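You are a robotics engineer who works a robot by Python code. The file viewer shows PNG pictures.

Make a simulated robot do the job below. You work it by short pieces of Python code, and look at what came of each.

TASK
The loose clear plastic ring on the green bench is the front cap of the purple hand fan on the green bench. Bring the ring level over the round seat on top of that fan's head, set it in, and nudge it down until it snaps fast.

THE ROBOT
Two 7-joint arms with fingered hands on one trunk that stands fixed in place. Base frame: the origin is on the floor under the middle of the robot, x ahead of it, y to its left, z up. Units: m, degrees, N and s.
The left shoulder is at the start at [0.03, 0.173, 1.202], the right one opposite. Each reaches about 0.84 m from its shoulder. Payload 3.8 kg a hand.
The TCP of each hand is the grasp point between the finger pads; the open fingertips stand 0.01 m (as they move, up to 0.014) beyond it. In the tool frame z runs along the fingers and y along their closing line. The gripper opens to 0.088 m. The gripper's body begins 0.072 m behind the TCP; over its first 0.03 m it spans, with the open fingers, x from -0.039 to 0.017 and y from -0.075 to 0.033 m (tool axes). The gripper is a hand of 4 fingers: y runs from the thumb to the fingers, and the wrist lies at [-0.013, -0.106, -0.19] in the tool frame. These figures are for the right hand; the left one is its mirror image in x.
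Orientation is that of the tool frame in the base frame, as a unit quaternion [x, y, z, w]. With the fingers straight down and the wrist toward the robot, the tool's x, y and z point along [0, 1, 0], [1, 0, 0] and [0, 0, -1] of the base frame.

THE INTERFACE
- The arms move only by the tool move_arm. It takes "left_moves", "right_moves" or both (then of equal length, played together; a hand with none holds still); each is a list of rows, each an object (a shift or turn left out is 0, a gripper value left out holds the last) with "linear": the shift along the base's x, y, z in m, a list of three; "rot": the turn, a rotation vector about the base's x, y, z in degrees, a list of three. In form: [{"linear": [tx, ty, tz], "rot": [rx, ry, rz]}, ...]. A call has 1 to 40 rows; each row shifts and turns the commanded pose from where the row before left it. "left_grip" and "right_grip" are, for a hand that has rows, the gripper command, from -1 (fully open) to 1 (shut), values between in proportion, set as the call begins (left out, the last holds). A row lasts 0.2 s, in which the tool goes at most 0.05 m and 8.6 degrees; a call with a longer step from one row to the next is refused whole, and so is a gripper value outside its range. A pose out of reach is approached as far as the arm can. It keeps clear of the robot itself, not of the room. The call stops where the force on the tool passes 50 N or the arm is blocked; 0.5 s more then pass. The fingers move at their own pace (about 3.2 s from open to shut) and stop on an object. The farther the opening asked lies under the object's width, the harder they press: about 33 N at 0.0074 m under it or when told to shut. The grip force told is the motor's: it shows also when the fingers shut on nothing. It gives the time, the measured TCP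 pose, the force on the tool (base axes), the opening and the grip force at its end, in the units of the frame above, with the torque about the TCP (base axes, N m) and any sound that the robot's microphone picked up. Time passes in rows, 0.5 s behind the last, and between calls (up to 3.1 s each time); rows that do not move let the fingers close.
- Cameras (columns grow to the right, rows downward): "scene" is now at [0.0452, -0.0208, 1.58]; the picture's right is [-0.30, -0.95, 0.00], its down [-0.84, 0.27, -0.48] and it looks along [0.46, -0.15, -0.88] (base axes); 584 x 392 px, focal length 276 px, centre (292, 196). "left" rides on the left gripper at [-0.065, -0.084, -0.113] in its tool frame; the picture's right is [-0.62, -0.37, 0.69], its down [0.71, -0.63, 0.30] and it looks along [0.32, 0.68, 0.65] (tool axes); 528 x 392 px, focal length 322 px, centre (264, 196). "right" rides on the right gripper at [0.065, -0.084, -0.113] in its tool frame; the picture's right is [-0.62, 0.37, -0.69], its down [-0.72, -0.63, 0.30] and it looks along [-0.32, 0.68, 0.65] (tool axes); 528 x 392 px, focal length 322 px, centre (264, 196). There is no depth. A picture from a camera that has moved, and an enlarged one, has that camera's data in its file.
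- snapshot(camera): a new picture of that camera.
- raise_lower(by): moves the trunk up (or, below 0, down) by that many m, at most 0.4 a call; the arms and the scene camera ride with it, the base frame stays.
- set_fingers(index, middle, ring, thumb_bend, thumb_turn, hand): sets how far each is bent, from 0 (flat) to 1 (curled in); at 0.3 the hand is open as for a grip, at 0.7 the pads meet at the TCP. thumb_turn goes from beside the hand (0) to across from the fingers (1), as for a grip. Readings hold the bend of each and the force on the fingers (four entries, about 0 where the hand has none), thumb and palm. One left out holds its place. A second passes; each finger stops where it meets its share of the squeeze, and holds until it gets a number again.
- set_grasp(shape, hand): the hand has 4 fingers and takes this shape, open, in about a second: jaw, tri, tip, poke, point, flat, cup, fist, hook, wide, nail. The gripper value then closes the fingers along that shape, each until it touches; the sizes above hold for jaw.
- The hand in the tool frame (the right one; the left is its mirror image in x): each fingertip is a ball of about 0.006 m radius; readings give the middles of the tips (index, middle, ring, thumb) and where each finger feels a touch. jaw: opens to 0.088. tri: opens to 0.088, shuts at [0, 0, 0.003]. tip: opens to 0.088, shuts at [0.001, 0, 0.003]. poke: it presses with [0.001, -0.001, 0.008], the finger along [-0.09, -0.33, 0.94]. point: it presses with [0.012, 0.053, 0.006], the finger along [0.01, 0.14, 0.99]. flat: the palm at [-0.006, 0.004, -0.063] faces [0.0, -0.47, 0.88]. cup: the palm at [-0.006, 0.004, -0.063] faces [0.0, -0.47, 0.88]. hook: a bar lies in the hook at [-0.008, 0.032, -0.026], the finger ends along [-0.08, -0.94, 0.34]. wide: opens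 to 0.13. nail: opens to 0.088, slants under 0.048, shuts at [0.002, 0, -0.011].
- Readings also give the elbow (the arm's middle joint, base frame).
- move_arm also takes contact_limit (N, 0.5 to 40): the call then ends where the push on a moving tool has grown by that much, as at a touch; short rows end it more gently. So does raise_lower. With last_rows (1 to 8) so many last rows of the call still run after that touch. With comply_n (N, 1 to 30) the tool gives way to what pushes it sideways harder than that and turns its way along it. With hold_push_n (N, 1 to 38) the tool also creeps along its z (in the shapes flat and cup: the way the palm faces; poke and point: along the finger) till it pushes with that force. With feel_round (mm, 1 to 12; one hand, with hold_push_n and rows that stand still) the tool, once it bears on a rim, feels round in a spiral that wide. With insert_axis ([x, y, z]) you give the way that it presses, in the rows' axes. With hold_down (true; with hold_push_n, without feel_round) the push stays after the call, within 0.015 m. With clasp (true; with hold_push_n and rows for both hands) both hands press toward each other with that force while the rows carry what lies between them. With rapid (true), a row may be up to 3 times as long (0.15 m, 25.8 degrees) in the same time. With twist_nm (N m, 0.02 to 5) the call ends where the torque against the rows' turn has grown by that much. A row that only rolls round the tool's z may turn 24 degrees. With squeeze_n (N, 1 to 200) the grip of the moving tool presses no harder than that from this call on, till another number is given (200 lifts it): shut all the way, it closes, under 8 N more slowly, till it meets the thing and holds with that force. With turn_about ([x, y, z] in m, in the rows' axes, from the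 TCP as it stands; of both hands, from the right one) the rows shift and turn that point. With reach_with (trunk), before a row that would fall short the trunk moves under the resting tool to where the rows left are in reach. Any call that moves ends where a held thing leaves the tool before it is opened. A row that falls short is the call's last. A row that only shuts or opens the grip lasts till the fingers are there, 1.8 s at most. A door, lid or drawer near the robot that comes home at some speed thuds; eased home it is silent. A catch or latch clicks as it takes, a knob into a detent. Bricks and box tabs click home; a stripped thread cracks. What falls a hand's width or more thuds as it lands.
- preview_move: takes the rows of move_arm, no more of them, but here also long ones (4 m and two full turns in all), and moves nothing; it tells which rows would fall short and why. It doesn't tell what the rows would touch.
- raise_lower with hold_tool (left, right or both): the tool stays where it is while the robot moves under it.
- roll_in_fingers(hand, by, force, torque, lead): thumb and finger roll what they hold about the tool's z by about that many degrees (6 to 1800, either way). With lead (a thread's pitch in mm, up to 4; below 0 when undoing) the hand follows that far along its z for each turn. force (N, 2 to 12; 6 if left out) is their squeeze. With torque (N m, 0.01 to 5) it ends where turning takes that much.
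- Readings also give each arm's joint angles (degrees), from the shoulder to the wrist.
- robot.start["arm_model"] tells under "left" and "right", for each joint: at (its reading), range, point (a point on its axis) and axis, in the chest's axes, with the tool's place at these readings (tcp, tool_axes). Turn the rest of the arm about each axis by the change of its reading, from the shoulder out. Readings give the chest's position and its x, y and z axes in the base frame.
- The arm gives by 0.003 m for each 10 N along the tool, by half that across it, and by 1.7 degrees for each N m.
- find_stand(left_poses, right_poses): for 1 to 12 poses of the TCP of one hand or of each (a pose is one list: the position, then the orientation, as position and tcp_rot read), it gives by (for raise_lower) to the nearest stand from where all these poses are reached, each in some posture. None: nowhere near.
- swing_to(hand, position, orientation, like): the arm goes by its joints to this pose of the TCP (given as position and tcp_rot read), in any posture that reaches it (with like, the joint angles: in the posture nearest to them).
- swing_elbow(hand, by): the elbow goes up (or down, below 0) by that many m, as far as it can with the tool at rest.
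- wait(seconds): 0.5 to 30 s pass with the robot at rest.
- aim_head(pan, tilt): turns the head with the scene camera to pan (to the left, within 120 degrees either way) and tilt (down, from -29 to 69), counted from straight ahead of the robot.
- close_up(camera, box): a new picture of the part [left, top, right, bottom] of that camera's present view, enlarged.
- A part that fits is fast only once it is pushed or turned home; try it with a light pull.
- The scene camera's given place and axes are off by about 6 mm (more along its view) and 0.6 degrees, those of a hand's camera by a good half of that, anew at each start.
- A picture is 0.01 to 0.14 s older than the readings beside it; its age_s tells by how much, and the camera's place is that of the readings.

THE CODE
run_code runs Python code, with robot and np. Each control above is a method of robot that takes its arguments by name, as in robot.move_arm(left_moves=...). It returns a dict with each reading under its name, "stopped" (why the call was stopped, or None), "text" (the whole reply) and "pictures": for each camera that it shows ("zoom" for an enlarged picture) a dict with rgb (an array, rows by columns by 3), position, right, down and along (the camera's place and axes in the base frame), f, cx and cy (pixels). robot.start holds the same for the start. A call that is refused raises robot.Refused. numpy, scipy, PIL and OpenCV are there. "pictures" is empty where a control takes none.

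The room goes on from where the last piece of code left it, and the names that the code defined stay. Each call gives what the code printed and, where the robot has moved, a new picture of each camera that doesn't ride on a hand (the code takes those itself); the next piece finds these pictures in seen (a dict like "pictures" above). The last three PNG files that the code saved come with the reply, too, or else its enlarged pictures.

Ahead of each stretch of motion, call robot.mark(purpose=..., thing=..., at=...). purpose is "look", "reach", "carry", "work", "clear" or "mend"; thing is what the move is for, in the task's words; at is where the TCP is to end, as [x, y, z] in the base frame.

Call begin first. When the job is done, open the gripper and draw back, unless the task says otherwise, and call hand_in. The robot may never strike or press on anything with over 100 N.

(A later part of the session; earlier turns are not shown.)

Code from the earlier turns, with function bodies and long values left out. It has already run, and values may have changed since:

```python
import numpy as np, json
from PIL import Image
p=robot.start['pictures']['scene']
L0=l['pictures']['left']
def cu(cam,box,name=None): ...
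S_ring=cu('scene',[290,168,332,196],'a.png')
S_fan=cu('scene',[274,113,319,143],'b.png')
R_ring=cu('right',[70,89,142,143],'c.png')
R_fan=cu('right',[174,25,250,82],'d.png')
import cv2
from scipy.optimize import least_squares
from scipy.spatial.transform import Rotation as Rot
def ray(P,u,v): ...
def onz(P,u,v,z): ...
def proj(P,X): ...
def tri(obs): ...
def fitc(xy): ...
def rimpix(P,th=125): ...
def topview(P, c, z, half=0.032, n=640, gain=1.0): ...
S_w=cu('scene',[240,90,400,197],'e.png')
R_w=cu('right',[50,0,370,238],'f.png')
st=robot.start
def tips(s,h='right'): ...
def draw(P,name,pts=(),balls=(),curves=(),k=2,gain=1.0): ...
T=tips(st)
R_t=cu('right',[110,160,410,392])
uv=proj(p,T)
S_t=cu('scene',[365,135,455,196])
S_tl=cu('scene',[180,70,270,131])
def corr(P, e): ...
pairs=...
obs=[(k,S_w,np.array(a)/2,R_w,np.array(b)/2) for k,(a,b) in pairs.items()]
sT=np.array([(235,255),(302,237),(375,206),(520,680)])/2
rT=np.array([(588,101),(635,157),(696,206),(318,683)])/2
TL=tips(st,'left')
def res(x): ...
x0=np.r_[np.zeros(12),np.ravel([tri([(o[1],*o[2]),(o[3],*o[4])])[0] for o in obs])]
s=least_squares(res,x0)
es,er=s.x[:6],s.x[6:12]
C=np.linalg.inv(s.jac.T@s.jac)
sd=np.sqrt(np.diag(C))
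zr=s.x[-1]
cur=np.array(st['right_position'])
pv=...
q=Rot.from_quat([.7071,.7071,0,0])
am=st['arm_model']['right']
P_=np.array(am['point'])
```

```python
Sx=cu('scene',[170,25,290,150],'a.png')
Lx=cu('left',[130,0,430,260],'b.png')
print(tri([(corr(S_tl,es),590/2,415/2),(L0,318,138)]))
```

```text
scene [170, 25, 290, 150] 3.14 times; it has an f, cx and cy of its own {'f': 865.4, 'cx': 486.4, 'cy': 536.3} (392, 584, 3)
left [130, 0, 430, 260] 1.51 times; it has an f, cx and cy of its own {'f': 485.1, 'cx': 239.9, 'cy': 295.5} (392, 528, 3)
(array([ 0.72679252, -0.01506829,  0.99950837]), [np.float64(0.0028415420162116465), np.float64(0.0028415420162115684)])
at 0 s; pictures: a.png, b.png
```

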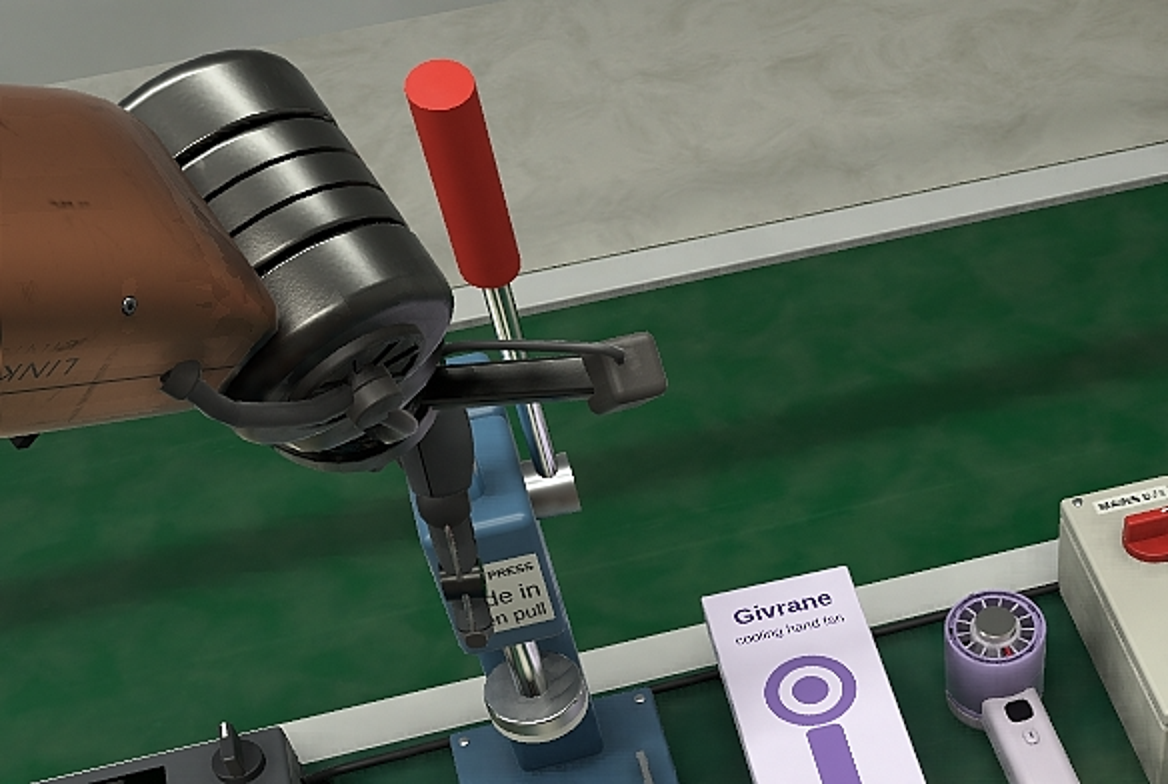

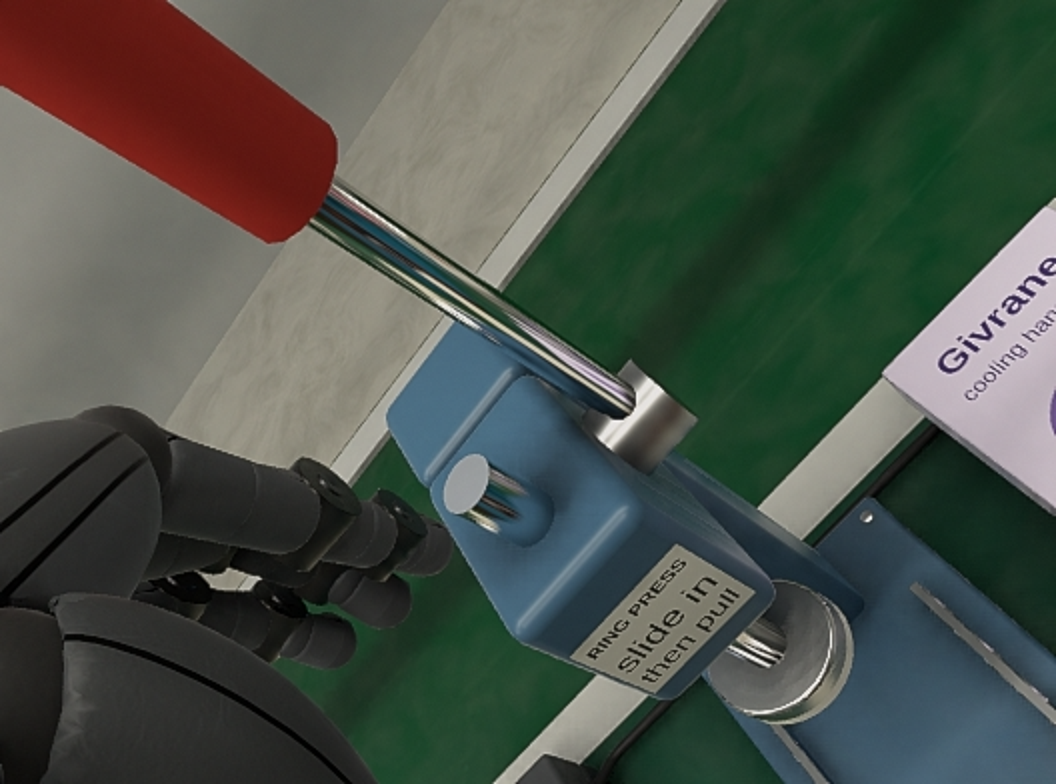

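```python
print(tri([(corr(Sx,es),532/2,508/2),(Lx,632/2,508/2)]))
print(tri([(corr(Sx,es),492/2,270/2),(Lx,315/2,195/2)]))
print(tri([(corr(Sx,es),702/2,597/2),(Lx,884/2,374/2)]))
X=tri([(corr(Sx,es),532/2,508/2),(Lx,632/2,508/2)])[0]
print(onz(Lx,520/2,640/2,X[2]),onz(Lx,522/2,515/2,X[2]))
```

```text
(array([ 0.66449763, -0.00343529,  1.04296672]), [np.float64(0.0022553226524358863), np.float64(0.002255322652435865)])
(array([ 0.67486474, -0.01723155,  1.14716039]), [np.float64(0.000578628030420256), np.float64(0.0005786280304202633)])
(array([ 0.80564824, -0.08127006,  0.82715001]), [np.float64(0.001485547170555102), np.float64(0.0014855471705551317)])
[0.66509537 0.04236204 1.04296672] [0.69533865 0.02257997 1.04296672]
at 0 s; pictures: none, as the robot has not moved
```

```python
Q0=Rot.from_quat([np.sqrt(.5),np.sqrt(.5),0,0])
def show(r):
    print('stopped:',r['stopped'])
    for l in r['text'].split('\n'):
        if not l.startswith('left_') or l.startswith('left_position'): print(l)
def prof(n):
    t=np.linspace(0,1,n+1);s_=0.5-0.5*np.cos(np.pi*t);return np.diff(s_)
def rows(d,rot=(0,0,0),n=6):
    return [{'linear':[float(x) for x in np.array(d)*w],'rot':[float(x) for x in np.array(rot)*w]} for w in prof(n)]
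def rot_to(r,yaw):
    return ((Rot.from_euler('z',yaw,degrees=True)*Q0)*Rot.from_quat(r['right_tcp_rot']).inv()).as_rotvec(degrees=True)
tgt=np.array([0.511,-0.2186,0.825])
robot.mark(purpose='reach',thing='clear plastic ring',at=[float(x) for x in tgt])
r=robot.raise_lower(by=-0.08,hold_tool='left');show(r)
r1=r
R1=robot.snapshot(camera='right')['pictures']['right']
def cuat(cam,P,X,half,name=None):
    u,v=proj(P,X);W=P['rgb'].shape[1];H=P['rgb'].shape[0];hv=half*H/W
    u=np.clip(u,half,W-half);v=np.clip(v,hv,H-hv)
    return cu(cam,[int(round(u-half)),int(round(v-hv)),int(round(u+half)),int(round(v+hv))],name)
R1_ring=cuat('right',R1,[0.511,-0.2186,0.781],50)
R1_fan=cuat('right',R1,[0.72,-0.233,0.838],44)
r=robot.set_grasp(shape='tri',hand='right');print(r['right_fingertips'])
r=robot.move_arm(right_moves=rows(tgt-np.array(r['right_position']),rot_to(r,-3),11),right_grip=-0.45);show(r)
r2=r
R2=robot.snapshot(camera='right')['pictures']['right']
def circ(c,rad,n=90):
    t=np.linspace(0,2*np.pi,n);return np.array(c)+rad*np.c_[np.cos(t),np.sin(t),0*t]
_=draw(corr(R2,er),'a.png',balls=tips(r),curves=[(circ([0.511,-0.2186,0.781],0.0238),(255,0,0))],gain=1.3)
```

```text
stopped: None
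time_s: 1.8
left_position: [0.5888, 0.0257, 1.103]
right_position: [0.3288, -0.3523, 0.9598]
right_tcp_rot: [0.708, 0.706, -0.001, -0.001]
right_force: [-0.1, 0.2, 0.5]
right_ft_torque: [0.03, 0.03, 0.01]
right_width: 0.0876
right_grip_force: 0.0
right_shape: jaw
right_bend: [0.3, 0.3, 0.3, 0.3, 0.97]
right_finger forces: [0.1, 0.0, 0.0, 0.1, 0.1, 0.0]
right_fingertips: [[0.005, 0.0497, 0.0023], [-0.0083, 0.0496, 0.0028], [-0.0233, 0.0495, 0.0], [-0.0002, -0.0504, 0.0005]]
right_joint angles: [83.5, 6.4, 44.0, 141.4, -47.6, -8.9, 1.6]
right_elbow: [0.0613, -0.3377, 1.402]
trunk travel left (down, up): [-0.129, 0.461]
chest position: [0.0007, -0.0014, 1.1226]
chest axes: [[1.0, 0.0, -0.0002], [0.0, 1.0, 0.0], [0.0002, 0.0, 1.0]]
head pan, tilt: [-17.7, 61.2]
right [79, 41, 179, 115] 5.28 times; it has an f, cx and cy of its own {'f': 1698.8, 'cx': 976.8, 'cy': 819.0} (392, 528, 3)
right [205, 0, 293, 65] 6.00 times; it has an f, cx and cy of its own {'f': 1930.5, 'cx': 354.0, 'cy': 1176.0} (392, 528, 3)
[[0.0067, 0.0489, 0.002], [-0.0075, 0.0499, 0.0032], [-0.0213, -0.006, -0.0425], [-0.0002, -0.0504, 0.0005]]
stopped: None
time_s: 5.4
left_position: [0.5902, 0.0258, 1.1027]
right_position: [0.5113, -0.2174, 0.8252]
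right_tcp_rot: [0.723, 0.691, -0.001, -0.001]
right_force: [-0.3, -0.4, 0.3]
right_ft_torque: [-0.01, 0.02, 0.02]
right_width: 0.0654
right_grip_force: 0.0
right_shape: tri
right_bend: [0.41, 0.41, 0.95, 0.4, 0.99]
right_finger forces: [0.0, 0.0, 0.0, 0.0, 0.1, 0.0]
right_fingertips: [[0.0069, 0.0368, 0.0025], [-0.0078, 0.0367, 0.0028], [-0.0208, -0.0067, -0.047], [0.0003, -0.039, 0.0029]]
right_joint angles: [15.4, 47.7, 3.1, 115.2, 24.2, -26.5, -44.2]
right_elbow: [0.2819, -0.3046, 1.2786]
right joints allow a turn about the tool's z of: [340.0, -200.0]
trunk travel left (down, up): [-0.129, 0.461]
chest position: [0.0008, -0.0014, 1.1223]
chest axes: [[1.0, 0.0, -0.0003], [0.0, 1.0, 0.0], [0.0003, 0.0, 1.0]]
head pan, tilt: [-17.7, 61.2]
at 5 s; pictures: scene, a.png
```

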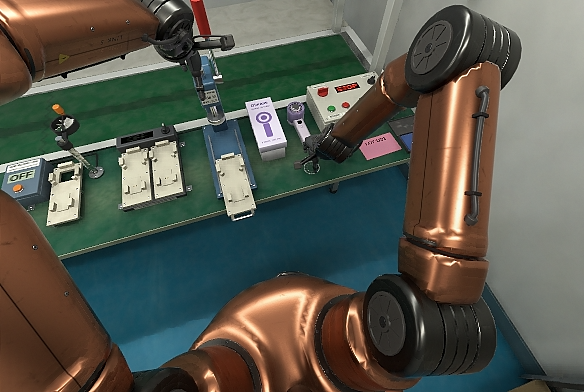

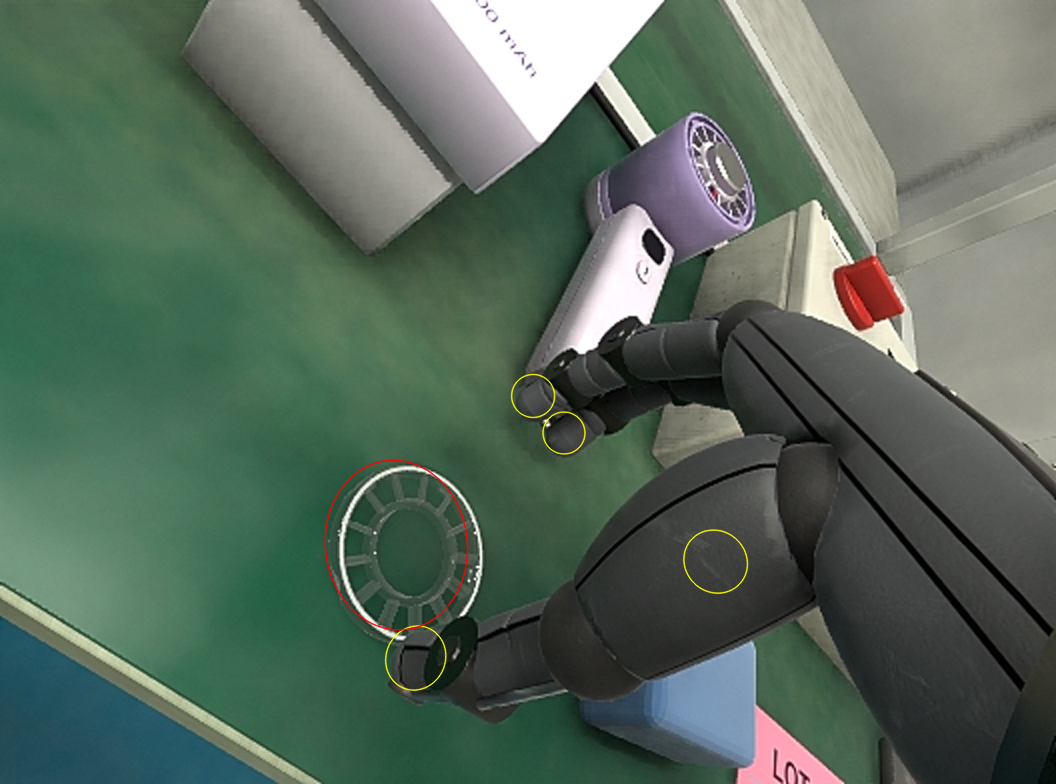

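```python
R2_ring=cu('right',[135,222,277,328],'a.png')
R2_fan=cu('right',[305,52,395,120],'b.png')
R2_t=cu('right',[140,160,400,360])
Image.fromarray(np.hstack([R1_ring['rgb'],R1_fan['rgb']])).resize((1584,588),Image.BICUBIC).save('c.png')
S2=seen['scene']
S2_fan=cuat('scene',corr(S2,es),[0.72,-0.233,0.838],24)
```

```text
right [135, 222, 277, 328] 3.70 times; it has an f, cx and cy of its own {'f': 1189.9, 'cx': 478.5, 'cy': -96.2} (392, 528, 3)
right [305, 52, 395, 120] 5.76 times; it has an f, cx and cy of its own {'f': 1854.8, 'cx': -231.8, 'cy': 830.1} (392, 528, 3)
right [140, 160, 400, 360] 1.96 times; it has an f, cx and cy of its own {'f': 630.6, 'cx': 252.2, 'cy': 70.6} (392, 528, 3)
scene [271, 91, 319, 124] 11.88 times; it has an f, cx and cy of its own {'f': 3278.0, 'cx': 256.4, 'cy': 1247.3} (392, 584, 3)
at 5 s; pictures: a.png, b.png, c.png
```

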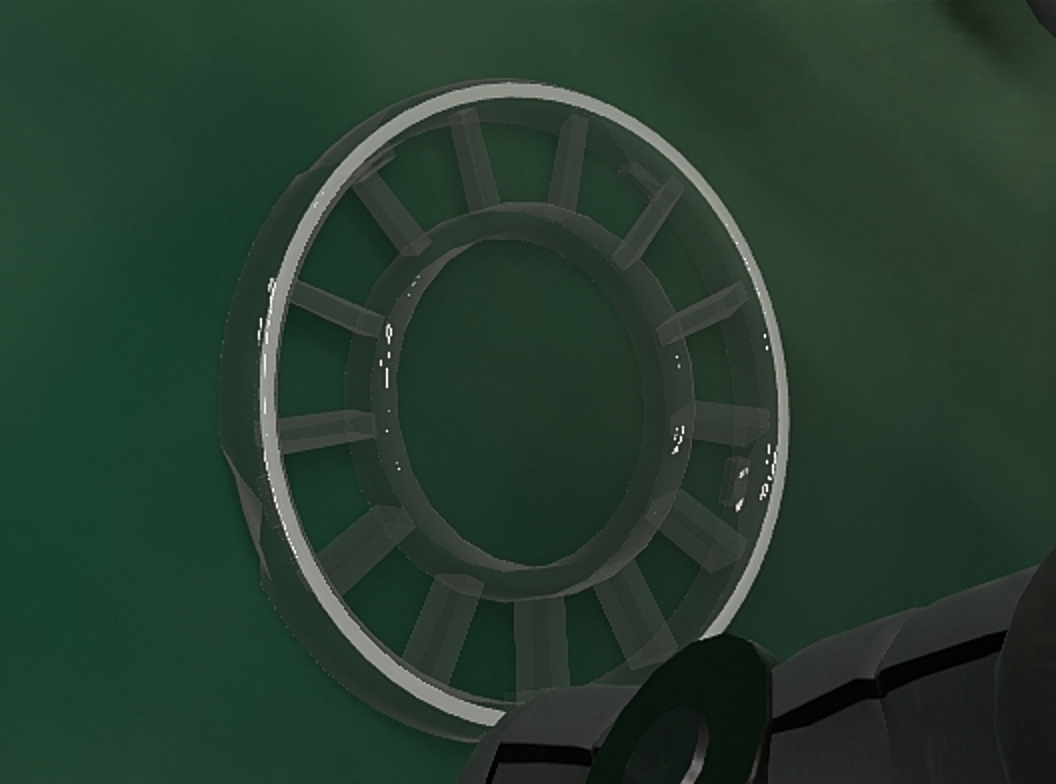

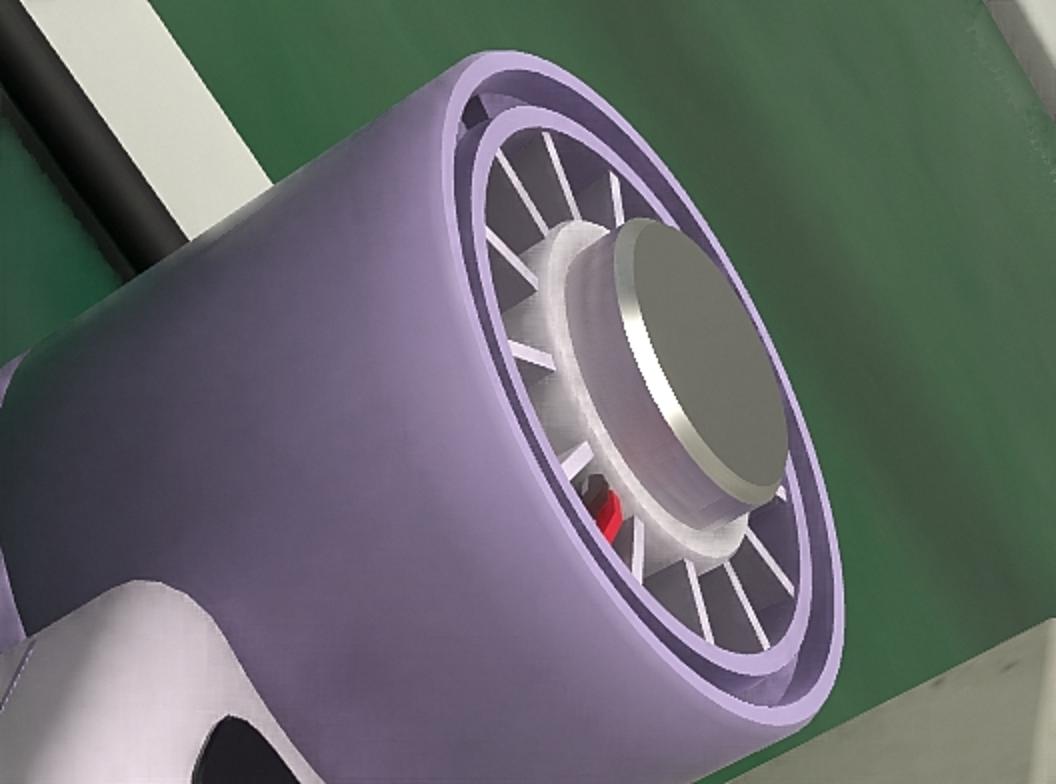

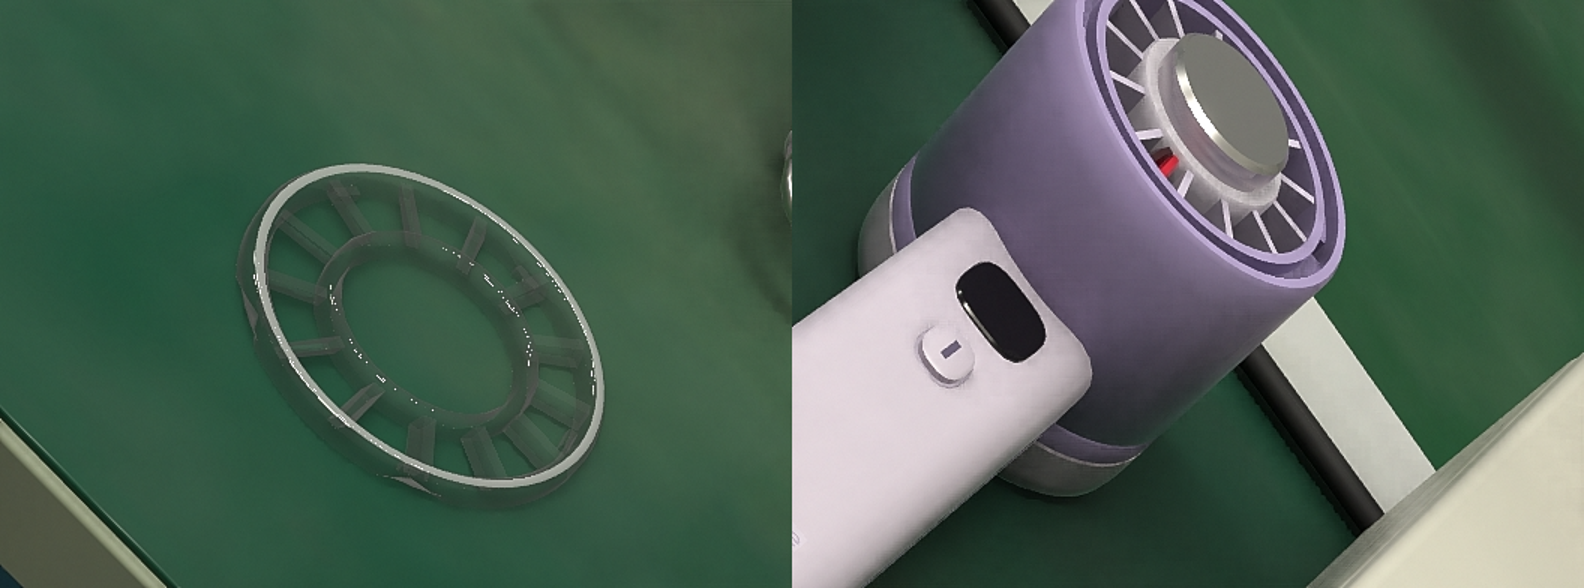

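```python
def colpix(P,uv,tol=9):
    im=cv2.GaussianBlur(P['rgb'].astype(np.float32),(0,0),0.5)
    c=np.median(im[int(uv[1])-1:int(uv[1])+2,int(uv[0])-1:int(uv[0])+2].reshape(-1,3),0)
    return (np.abs(im-c).max(2)<tol),c
ms=[]
for P,uv in((R_fan,(250,41)),(R1_fan,((1300-792)/1.5,283/1.5)),(R2_fan,(253,30))):
    m,c=colpix(P,uv,12);print(c);ms.append(m)
def hubedge(P,uv,tol=11):
    m,c=colpix(P,uv,tol);m=cv2.morphologyEx(m.astype(np.uint8),cv2.MORPH_OPEN,np.ones((5,5),np.uint8))
    n,lab=cv2.connectedComponents(m);m=(lab==lab[int(uv[1]),int(uv[0])]).astype(np.uint8)
    return m
hs=[hubedge(R_fan,(320,137)),hubedge(R1_fan,((1235-792)/1.5,100/1.5)),hubedge(R2_fan,(355,176))]
Image.fromarray((np.vstack([np.hstack(ms),np.hstack(hs)])*255).astype(np.uint8)).save('a.png')
_=draw(corr(R2_t,er),'b.png',balls=tips(r2),gain=2.0)
```

```text
[175.22891 158.25285 194.1331 ]
[182.30865 165.11728 202.10555]
[192.97708 175.15634 212.65373]
at 5 s; pictures: a.png, b.png
```

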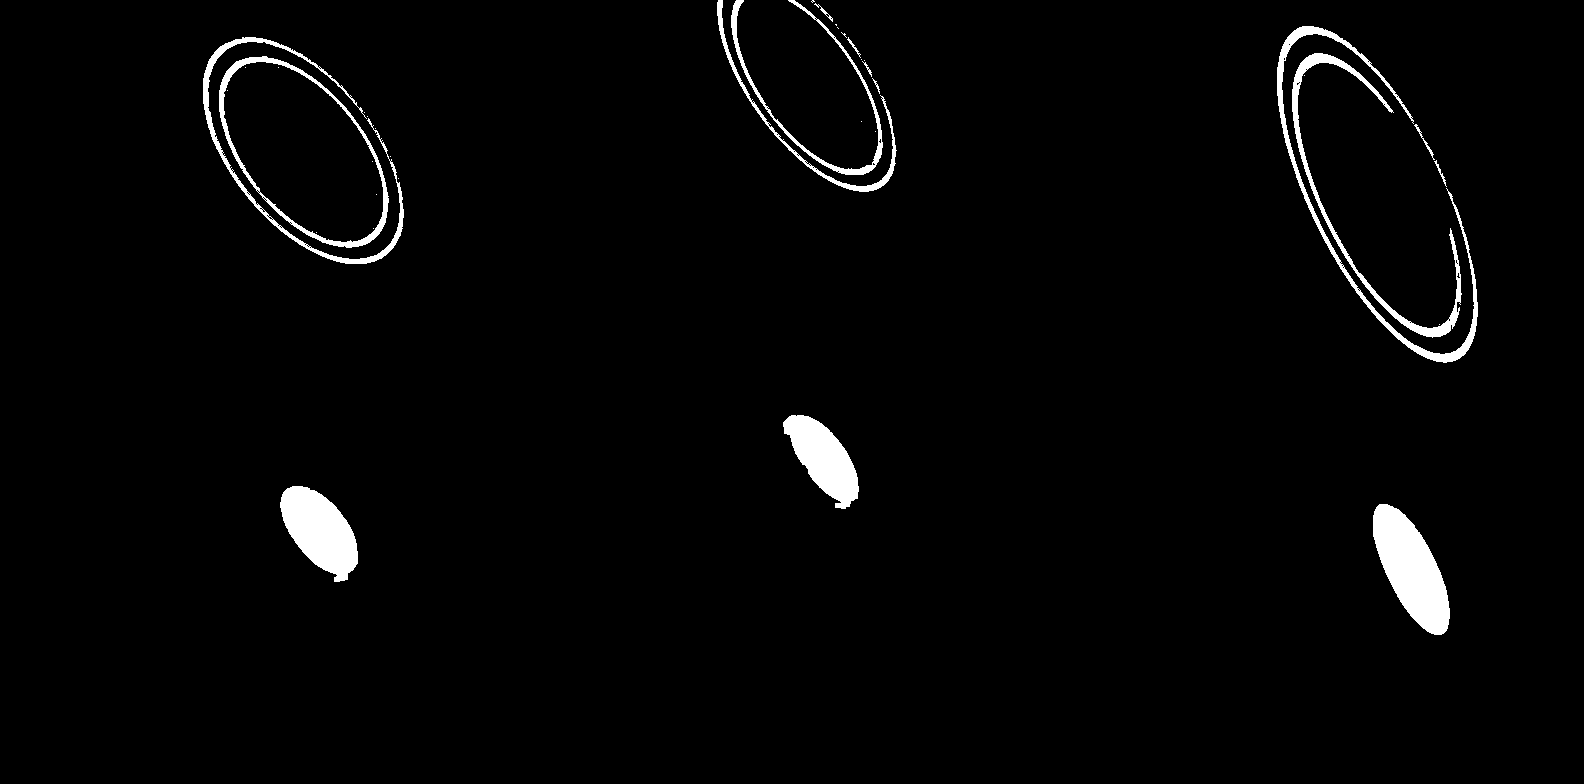

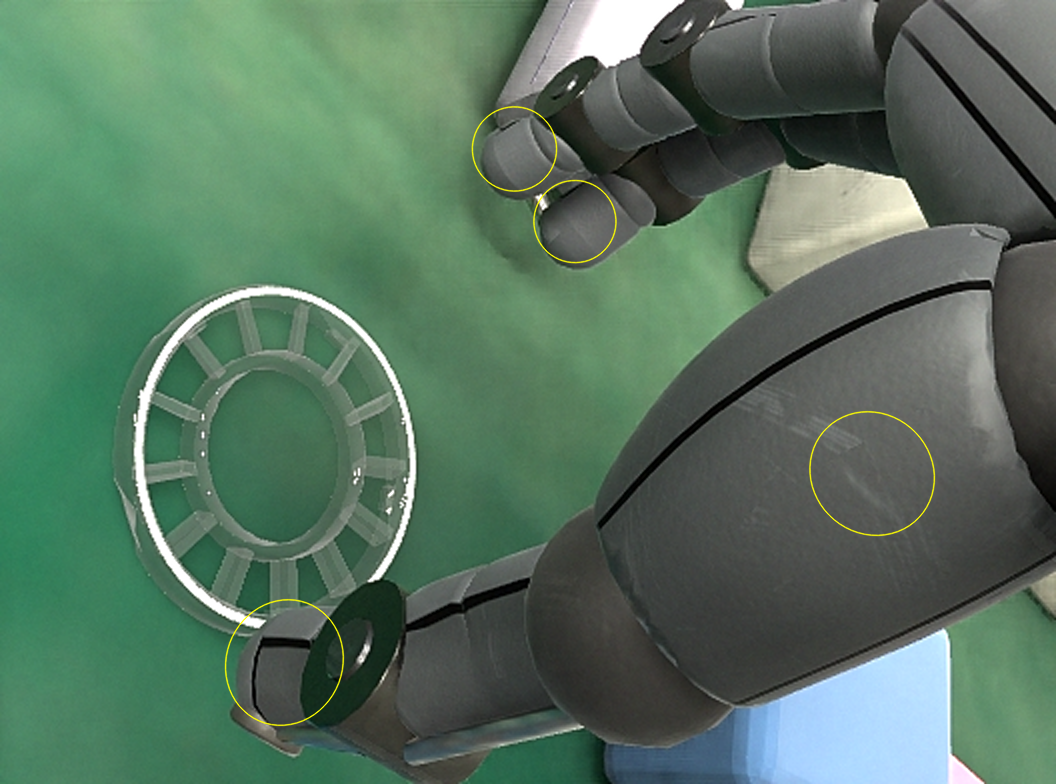

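```python
rng=np.random.default_rng(0)
def split2(P,m,z=0.84):
    v,u=np.nonzero(m);u=u+.5;v=v+.5;X=onz(P,u,v,z)[:,:2]
    c,rr,_=fitc(X);d=np.linalg.norm(X-c,axis=1);o=d>rr
    for _ in range(10):
        c1,ra,_=fitc(X[o]);c2,rb,_=fitc(X[~o])
        d1=np.abs(np.linalg.norm(X-c1,axis=1)-ra);d2=np.abs(np.linalg.norm(X-c2,axis=1)-rb);o=d1<d2
    a=o&(d1<.0012);b=~o&(d2<.0012)
    return (u[a],v[a]),(u[b],v[b])
def binned(P,uv,z,n=36):
    X=onz(P,*uv,z);c,rr,_=fitc(X[:,:2]);a=np.arctan2(X[:,1]-c[1],X[:,0]-c[0]);d=np.linalg.norm(X[:,:2]-c,axis=1)
    k=((a+np.pi)/(2*np.pi)*n).astype(int)%n;out=[];cnt=np.bincount(k,minlength=n)
    for i in range(n):
        if cnt[i]>max(5,0.3*np.median(cnt[cnt>0])):
            am_=a[k==i].mean();dm=d[k==i].mean();out.append([c[0]+dm*np.cos(am_),c[1]+dm*np.sin(am_),z])
    return proj(P,np.array(out))
ringobs=[(i,P,binned(P,rimpix(P,105),0.785)) for i,P in enumerate((R_ring,R1_ring,R2_ring))]
fanobs=[]
for i,(P,m) in enumerate(zip((R_fan,R1_fan,R2_fan),ms)):
    a,b=split2(P,m);fanobs.append((i,P,binned(P,a,.84),binned(P,b,.84)))
tipobs=[(R_t,T,rT,[.004,.004,.004,.01]),(R2_t,tips(r2)[[0,1,3]],np.array([(520,160),(579,227),(292,668)])/2,[.004,.004,.01])]
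def cres(P,uv,c,rad):
    X=onz(P,uv[:,0],uv[:,1],c[2]);return np.linalg.norm(X[:,:2]-c[:2],axis=1)-rad
def solve(nv,extra=None,x_extra=()):
    def res(x):
        e=x[:6];rg=x[6:10];f=x[10:16];pv=x[16:16+6*nv].reshape(nv,6);r=[]
        for i,P,uv in ringobs:r+=list(cres(corr(P,e+pv[i]),uv,rg[:3],rg[3])/0.00008)
        for i,P,a,b in fanobs:
            Pc=corr(P,e+pv[i]);r+=list(cres(Pc,a,f[:3],f[3])/0.00025)+list(cres(Pc,b,np.r_[f[:2],f[4]],f[5])/0.00025)
        for P,X,uv,sg in tipobs:r+=list(((proj(corr(P,e),X)-uv)/P['f']/np.array(sg)[:,None]).ravel())
        r+=list(e[:3]/0.006)+list(e[3:]/[.003,.003,.004])+list((pv[:,:3]/0.0012).ravel())+list((pv[:,3:]/0.0004).ravel())
        if extra:r+=list(extra(x,e,pv))
        return np.array(r)
    s=least_squares(res,np.r_[np.zeros(6),.511,-.2186,.785,.0235,.72,-.233,.84,.0265,.839,.022,np.zeros(6*nv),x_extra],x_scale=1e-3)
    sd=np.sqrt(np.diag(np.linalg.inv(s.jac.T@s.jac)))
    print('cost',s.cost,len(s.fun));print('e',np.degrees(s.x[:3]).round(2),s.x[3:6].round(4),sd[3:6].round(4))
    print('ring',s.x[6:10].round(4),sd[6:10].round(4));print('fan',s.x[10:16].round(4),sd[10:16].round(4));print(s.x[16:16+6*nv].reshape(nv,6).round(4));print(s.x[16+6*nv:].round(4),sd[16+6*nv:].round(4))
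    return s
s=solve(3);er=s.x[:6];ringc=s.x[6:9];ringr=s.x[9];fan=s.x[10:16];pvs=s.x[16:].reshape(-1,6)
Pc=corr(R2_ring,er+pvs[2])
_=draw(Pc,'a.png',curves=[(circ(ringc,ringr+.0005),(255,0,0)),(circ(ringc-[0,0,.005],ringr+.0008),(255,255,0)),(circ(ringc-[0,0,.001],0.0125),(0,255,255))],gain=2)
Pc=corr(R2_fan,er+pvs[2]);fc=fan[:3]
_=draw(Pc,'b.png',curves=[(circ(fc,fan[3]-.0007),(255,0,0)),(circ(fc+[0,0,.0045],0.0108),(255,255,0)),(circ(fc-[0,0,.003],fan[3]-.0007),(0,255,255))])
```

```text
cost 275.0105582121931 334
e [-0.89 -0.36 -0.07] [-0.0001 -0.0045 -0.0028] [0.0004 0.0005 0.0016]
ring [ 0.5086 -0.222   0.7833  0.0235] [0.0011 0.0008 0.0012 0.    ]
fan [ 0.7171 -0.2384  0.8357  0.0282  0.8353  0.0236] [0.0013 0.001  0.0012 0.0001 0.0012 0.0001]
[[-0.0007  0.0034  0.0013  0.0004 -0.      0.0004]
 [ 0.0012 -0.0008  0.0008  0.0005 -0.0013 -0.0007]
 [-0.0014 -0.0028 -0.0022 -0.0009  0.0014  0.0003]]
[] []
at 5 s; pictures: a.png, b.png
```

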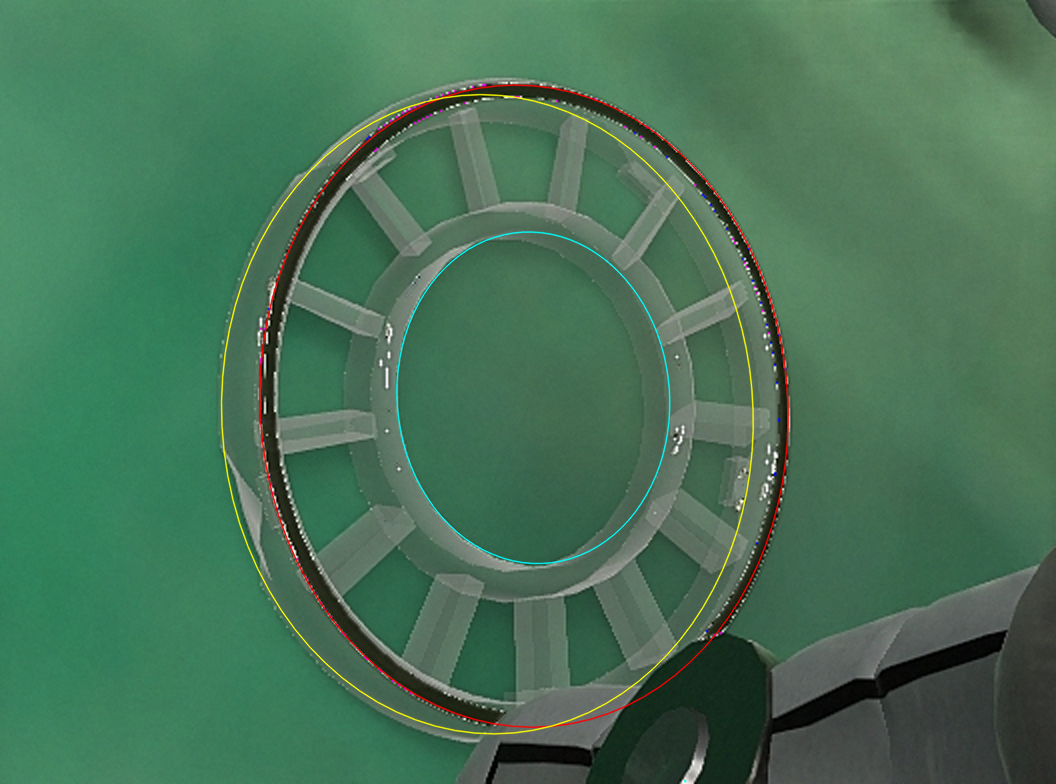

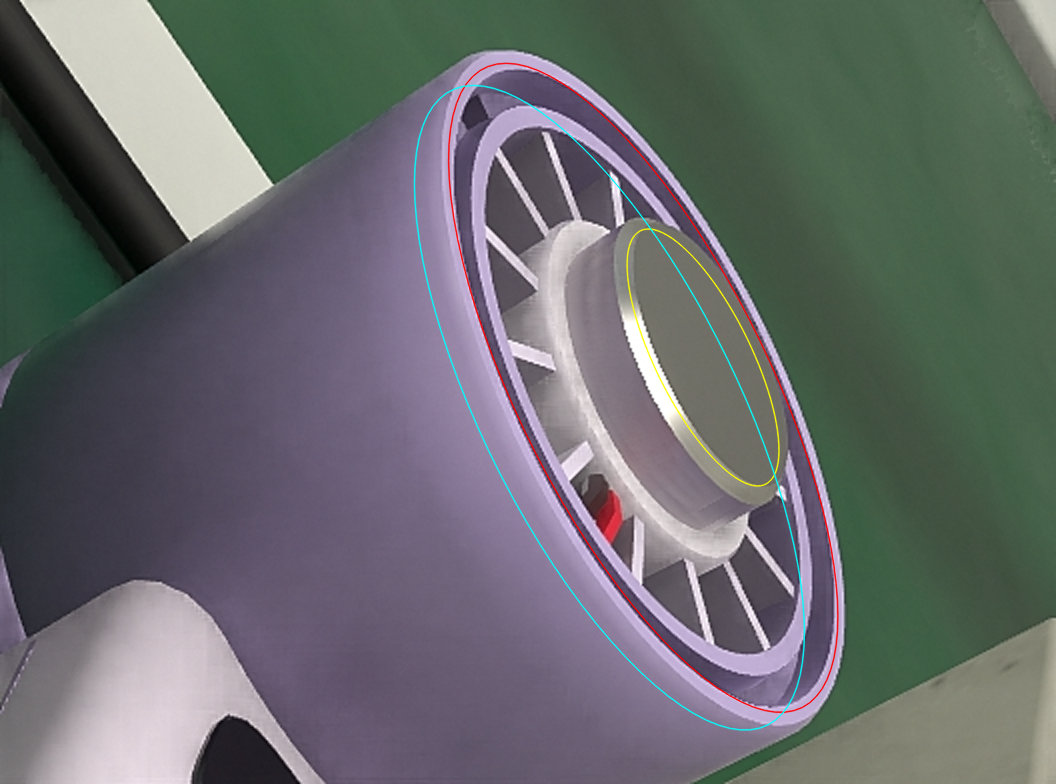

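```python
def draw(P,name,pts=(),balls=(),curves=(),k=2,gain=1.0):
    im=cv2.resize(np.clip(P['rgb'].astype(float)*gain,0,255).astype(np.uint8),None,fx=k,fy=k,interpolation=cv2.INTER_CUBIC)
    curves=list(curves)
    for X in balls:
        d=X-P['position'];d=d/np.linalg.norm(d);a=np.cross(d,[0,0,1.]);a/=np.linalg.norm(a);b=np.cross(d,a)
        t=np.linspace(0,2*np.pi,60);curves.append((X+0.006*(np.cos(t)[:,None]*a+np.sin(t)[:,None]*b),(255,255,0)))
    for X in pts:
        uv=proj(P,X)*k-.5; cv2.drawMarker(im,(int(round(uv[0])),int(round(uv[1]))),(255,0,0),cv2.MARKER_CROSS,10,1)
    for c,col in curves:
        cv2.polylines(im,[np.round((proj(P,c)*k-.5)*16).astype(np.int32)],True,col,1,cv2.LINE_AA,4)
    if name:Image.fromarray(im).save(name)
    return im
def nrm(t):
    n=np.array([t[0],t[1],1.]);return n/np.linalg.norm(n)
def und(P,uv,k1,fs):
    q=(uv-[P['cx'],P['cy']])/P['f'];q=q*(1+fs+k1*(q**2).sum(-1,keepdims=True));return q*P['f']+[P['cx'],P['cy']]
def cres3(P,uv,c,n,rad):
    d=ray(P,uv[:,0],uv[:,1]);t=((c-P['position'])@n)/(d@n);X=P['position']+t[:,None]*d
    return np.linalg.norm(X-c,axis=1)-rad
def solve2(nv,sk=1e-6,sf=1e-6,stf=1e-6,strg=1e-6,pr=True):
    def res(x):
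        e=x[:6];rg=x[6:10];f=x[10:16];k1,fs=x[16:18];nf=nrm(x[18:20]);nr=nrm(x[20:22]);pv=x[22:].reshape(nv,6);r=[]
        for i,P,uv in ringobs:r+=list(cres3(corr(P,e+pv[i]),und(P,uv,k1,fs),rg[:3],nr,rg[3])/0.00008)
        for i,P,a,b in fanobs:
            Pc=corr(P,e+pv[i]);r+=list(cres3(Pc,und(P,a,k1,fs),f[:3],nf,f[3])/0.00015)+list(cres3(Pc,und(P,b,k1,fs),f[:3]+nf*f[4],nf,f[5])/0.00015)
        for P,X,uv,sg in tipobs:r+=list(((proj(corr(P,e),X)-und(P,uv,k1,fs))/P['f']/np.array(sg)[:,None]).ravel())
        r+=list(e[:3]/0.006)+list(e[3:]/[.003,.003,.004])+list((pv[:,:3]/0.0012).ravel())+list((pv[:,3:]/0.0004).ravel())
        r+=[k1/sk,fs/sf,*(x[18:20]/stf),*(x[20:22]/strg)]
        return np.array(r)
    s=least_squares(res,np.r_[np.zeros(6),.511,-.2186,.785,.0235,.72,-.233,.84,.0265,0,.022,np.zeros(6+6*nv)],x_scale=1e-3)
    sd=np.sqrt(np.diag(np.linalg.inv(s.jac.T@s.jac)))
    print('cost',round(s.cost,1),len(s.fun),'e',np.degrees(s.x[:3]).round(2),s.x[3:6].round(4))
    print(' ring',s.x[6:10].round(4),sd[6:10].round(4));print(' fan',s.x[10:16].round(4),sd[10:16].round(4));print(' k,f,tilts',s.x[16:22].round(4),sd[16:22].round(4),'pvmax',np.abs(s.x[22:].reshape(nv,6)).max(0).round(4))
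    return s
np.set_printoptions(suppress=True)
solve2(3);solve2(3,stf=.1);solve2(3,sk=.1);solve2(3,sk=.1,sf=.02);s=solve2(3,sk=.1,sf=.02,stf=.1,strg=.02)
```

```text
cost 408.7 340 e [-1.24 -0.56 -0.11] [ 0.0005 -0.0056 -0.0027]
 ring [ 0.5076 -0.2223  0.7829  0.0234] [0.0011 0.0008 0.0012 0.    ]
 fan [ 0.7162 -0.2393  0.8339  0.028  -0.0004  0.0234] [0.0013 0.001  0.0012 0.0001 0.     0.0001]
 k,f,tilts [-0. -0. -0. -0.  0.  0.] [0. 0. 0. 0. 0. 0.] pvmax [0.0015 0.0032 0.0024 0.0014 0.0023 0.0011]
cost 58.1 340 e [-0.11  0.3  -0.04] [-0.0022 -0.002  -0.0026]
 ring [ 0.5105 -0.2217  0.7844  0.0236] [0.0011 0.0008 0.0012 0.    ]
 fan [ 0.7159 -0.2369  0.8413  0.0276 -0.0004  0.0231] [0.0013 0.001  0.0012 0.0001 0.     0.0001]
 k,f,tilts [-0.     -0.     -0.0325  0.0005  0.      0.    ] [0.     0.     0.0012 0.0012 0.     0.    ] pvmax [0.0018 0.0014 0.0008 0.0001 0.0007 0.0002]
cost 331.7 340 e [-1.14 -0.74  0.02] [ 0.0011 -0.0053 -0.003 ]
 ring [ 0.507  -0.222   0.784   0.0232] [0.0011 0.0008 0.0012 0.    ]
 fan [ 0.7139 -0.2392  0.8343  0.0276 -0.0004  0.0231] [0.0013 0.001  0.0012 0.0001 0.     0.0001]
 k,f,tilts [-0.0212 -0.     -0.     -0.      0.     -0.    ] [0.0017 0.     0.     0.     0.     0.    ] pvmax [0.0025 0.0021 0.0022 0.0018 0.0029 0.0012]
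cost 228.4 340 e [-0.27 -0.73 -0.28] [ 0.0012 -0.0023 -0.0065]
 ring [ 0.5078 -0.2232  0.7856  0.0228] [0.0012 0.0008 0.0013 0.0001]
 fan [ 0.7117 -0.2386  0.8343  0.027  -0.0003  0.0226] [0.0014 0.001  0.0012 0.0001 0.     0.0001]
 k,f,tilts [-0.0242 -0.0347 -0.     -0.      0.      0.    ] [0.0017 0.0024 0.     0.     0.     0.    ] pvmax [0.0038 0.0051 0.0037 0.0017 0.003  0.0012]
cost 57.1 340 e [-0.    0.22 -0.01] [-0.002  -0.0017 -0.0031]
 ring [ 0.5104 -0.2217  0.7849  0.0235] [0.0012 0.0009 0.0013 0.0001]
 fan [ 0.7154 -0.2368  0.8412  0.0275 -0.0004  0.023 ] [0.0014 0.0011 0.0014 0.0001 0.     0.0001]
 k,f,tilts [-0.0036 -0.0045 -0.0315 -0.0005 -0.0015 -0.0006] [0.0029 0.0036 0.003  0.0036 0.0033 0.0038] pvmax [0.0021 0.0014 0.0006 0.0001 0.0008 0.0002]
at 5 s; pictures: none, as the robot has not moved
```

```python
s=solve2(3,stf=.1);er=s.x[:6];ringc=s.x[6:9];ringr=s.x[9];fan=s.x[10:16];nf=nrm(s.x[18:20]);pvs=s.x[22:].reshape(-1,6)
def circ3(c,n,rad,m=120):
    a=np.cross([0,1.,0],n);a/=np.linalg.norm(a);b=np.cross(n,a);t=np.linspace(0,2*np.pi,m)
    return np.array(c)+rad*(np.cos(t)[:,None]*a+np.sin(t)[:,None]*b)
Pc=corr(R2_ring,er+pvs[2])
sk=np.array([(297,175),(262,225),(236,290),(221,365),(221,440),(262,582),(300,640),(360,697),(420,729),(470,741)])/2
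for dz in(0.003,0.0035,0.004,0.0045,0.005):
    X=onz(Pc,sk[:,0],sk[:,1],ringc[2]-dz);print(dz,(np.linalg.norm(X[:,:2]-ringc[:2],axis=1)*1000).round(1))
t1=topview(Pc,ringc,ringc[2],gain=2,n=800);t2=topview(corr(R1_ring,er+pvs[1]),ringc,ringc[2],gain=2,n=800)
Image.fromarray(np.hstack([t1,t2])).save('a.png')
Pf=corr(R2_fan,er+pvs[2]);fc=fan[:3]
_=draw(Pf,'b.png',curves=[(circ3(fc,nf,.0268),(255,0,0)),(circ3(fc,nf,.0284),(255,0,0)),(circ3(fc+nf*.005,nf,0.0112),(255,255,0)),(circ3(fc-nf*.0004,nf,.0239),(0,255,255))],k=3)
Z=cu('right',[155,250,215,320]);_=draw(Z,'c.png',gain=2)
```

```text
cost 58.1 340 e [-0.11  0.3  -0.04] [-0.0022 -0.002  -0.0026]
 ring [ 0.5105 -0.2217  0.7844  0.0236] [0.0011 0.0008 0.0012 0.    ]
 fan [ 0.7159 -0.2369  0.8413  0.0276 -0.0004  0.0231] [0.0013 0.001  0.0012 0.0001 0.     0.0001]
 k,f,tilts [-0.     -0.     -0.0325  0.0005  0.      0.    ] [0.     0.     0.0012 0.0012 0.     0.    ] pvmax [0.0018 0.0014 0.0008 0.0001 0.0007 0.0002]
0.003 [25.4 25.5 25.5 25.6 25.6 25.6 25.5 25.4 25.2 25. ]
0.0035 [25.2 25.3 25.3 25.4 25.4 25.3 25.3 25.2 25.1 25. ]
0.004 [25.1 25.2 25.1 25.1 25.1 25.1 25.  25.  25.  24.9]
0.0045 [25.  25.  24.9 24.8 24.8 24.8 24.8 24.8 24.9 24.8]
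0.005 [24.8 24.8 24.6 24.6 24.6 24.6 24.6 24.7 24.7 24.8]
right [155, 250, 215, 320] 5.60 times; it has an f, cx and cy of its own {'f': 1801.8, 'cx': 706.4, 'cy': -302.4} (392, 528, 3)
at 5 s; pictures: a.png, b.png, c.png
```

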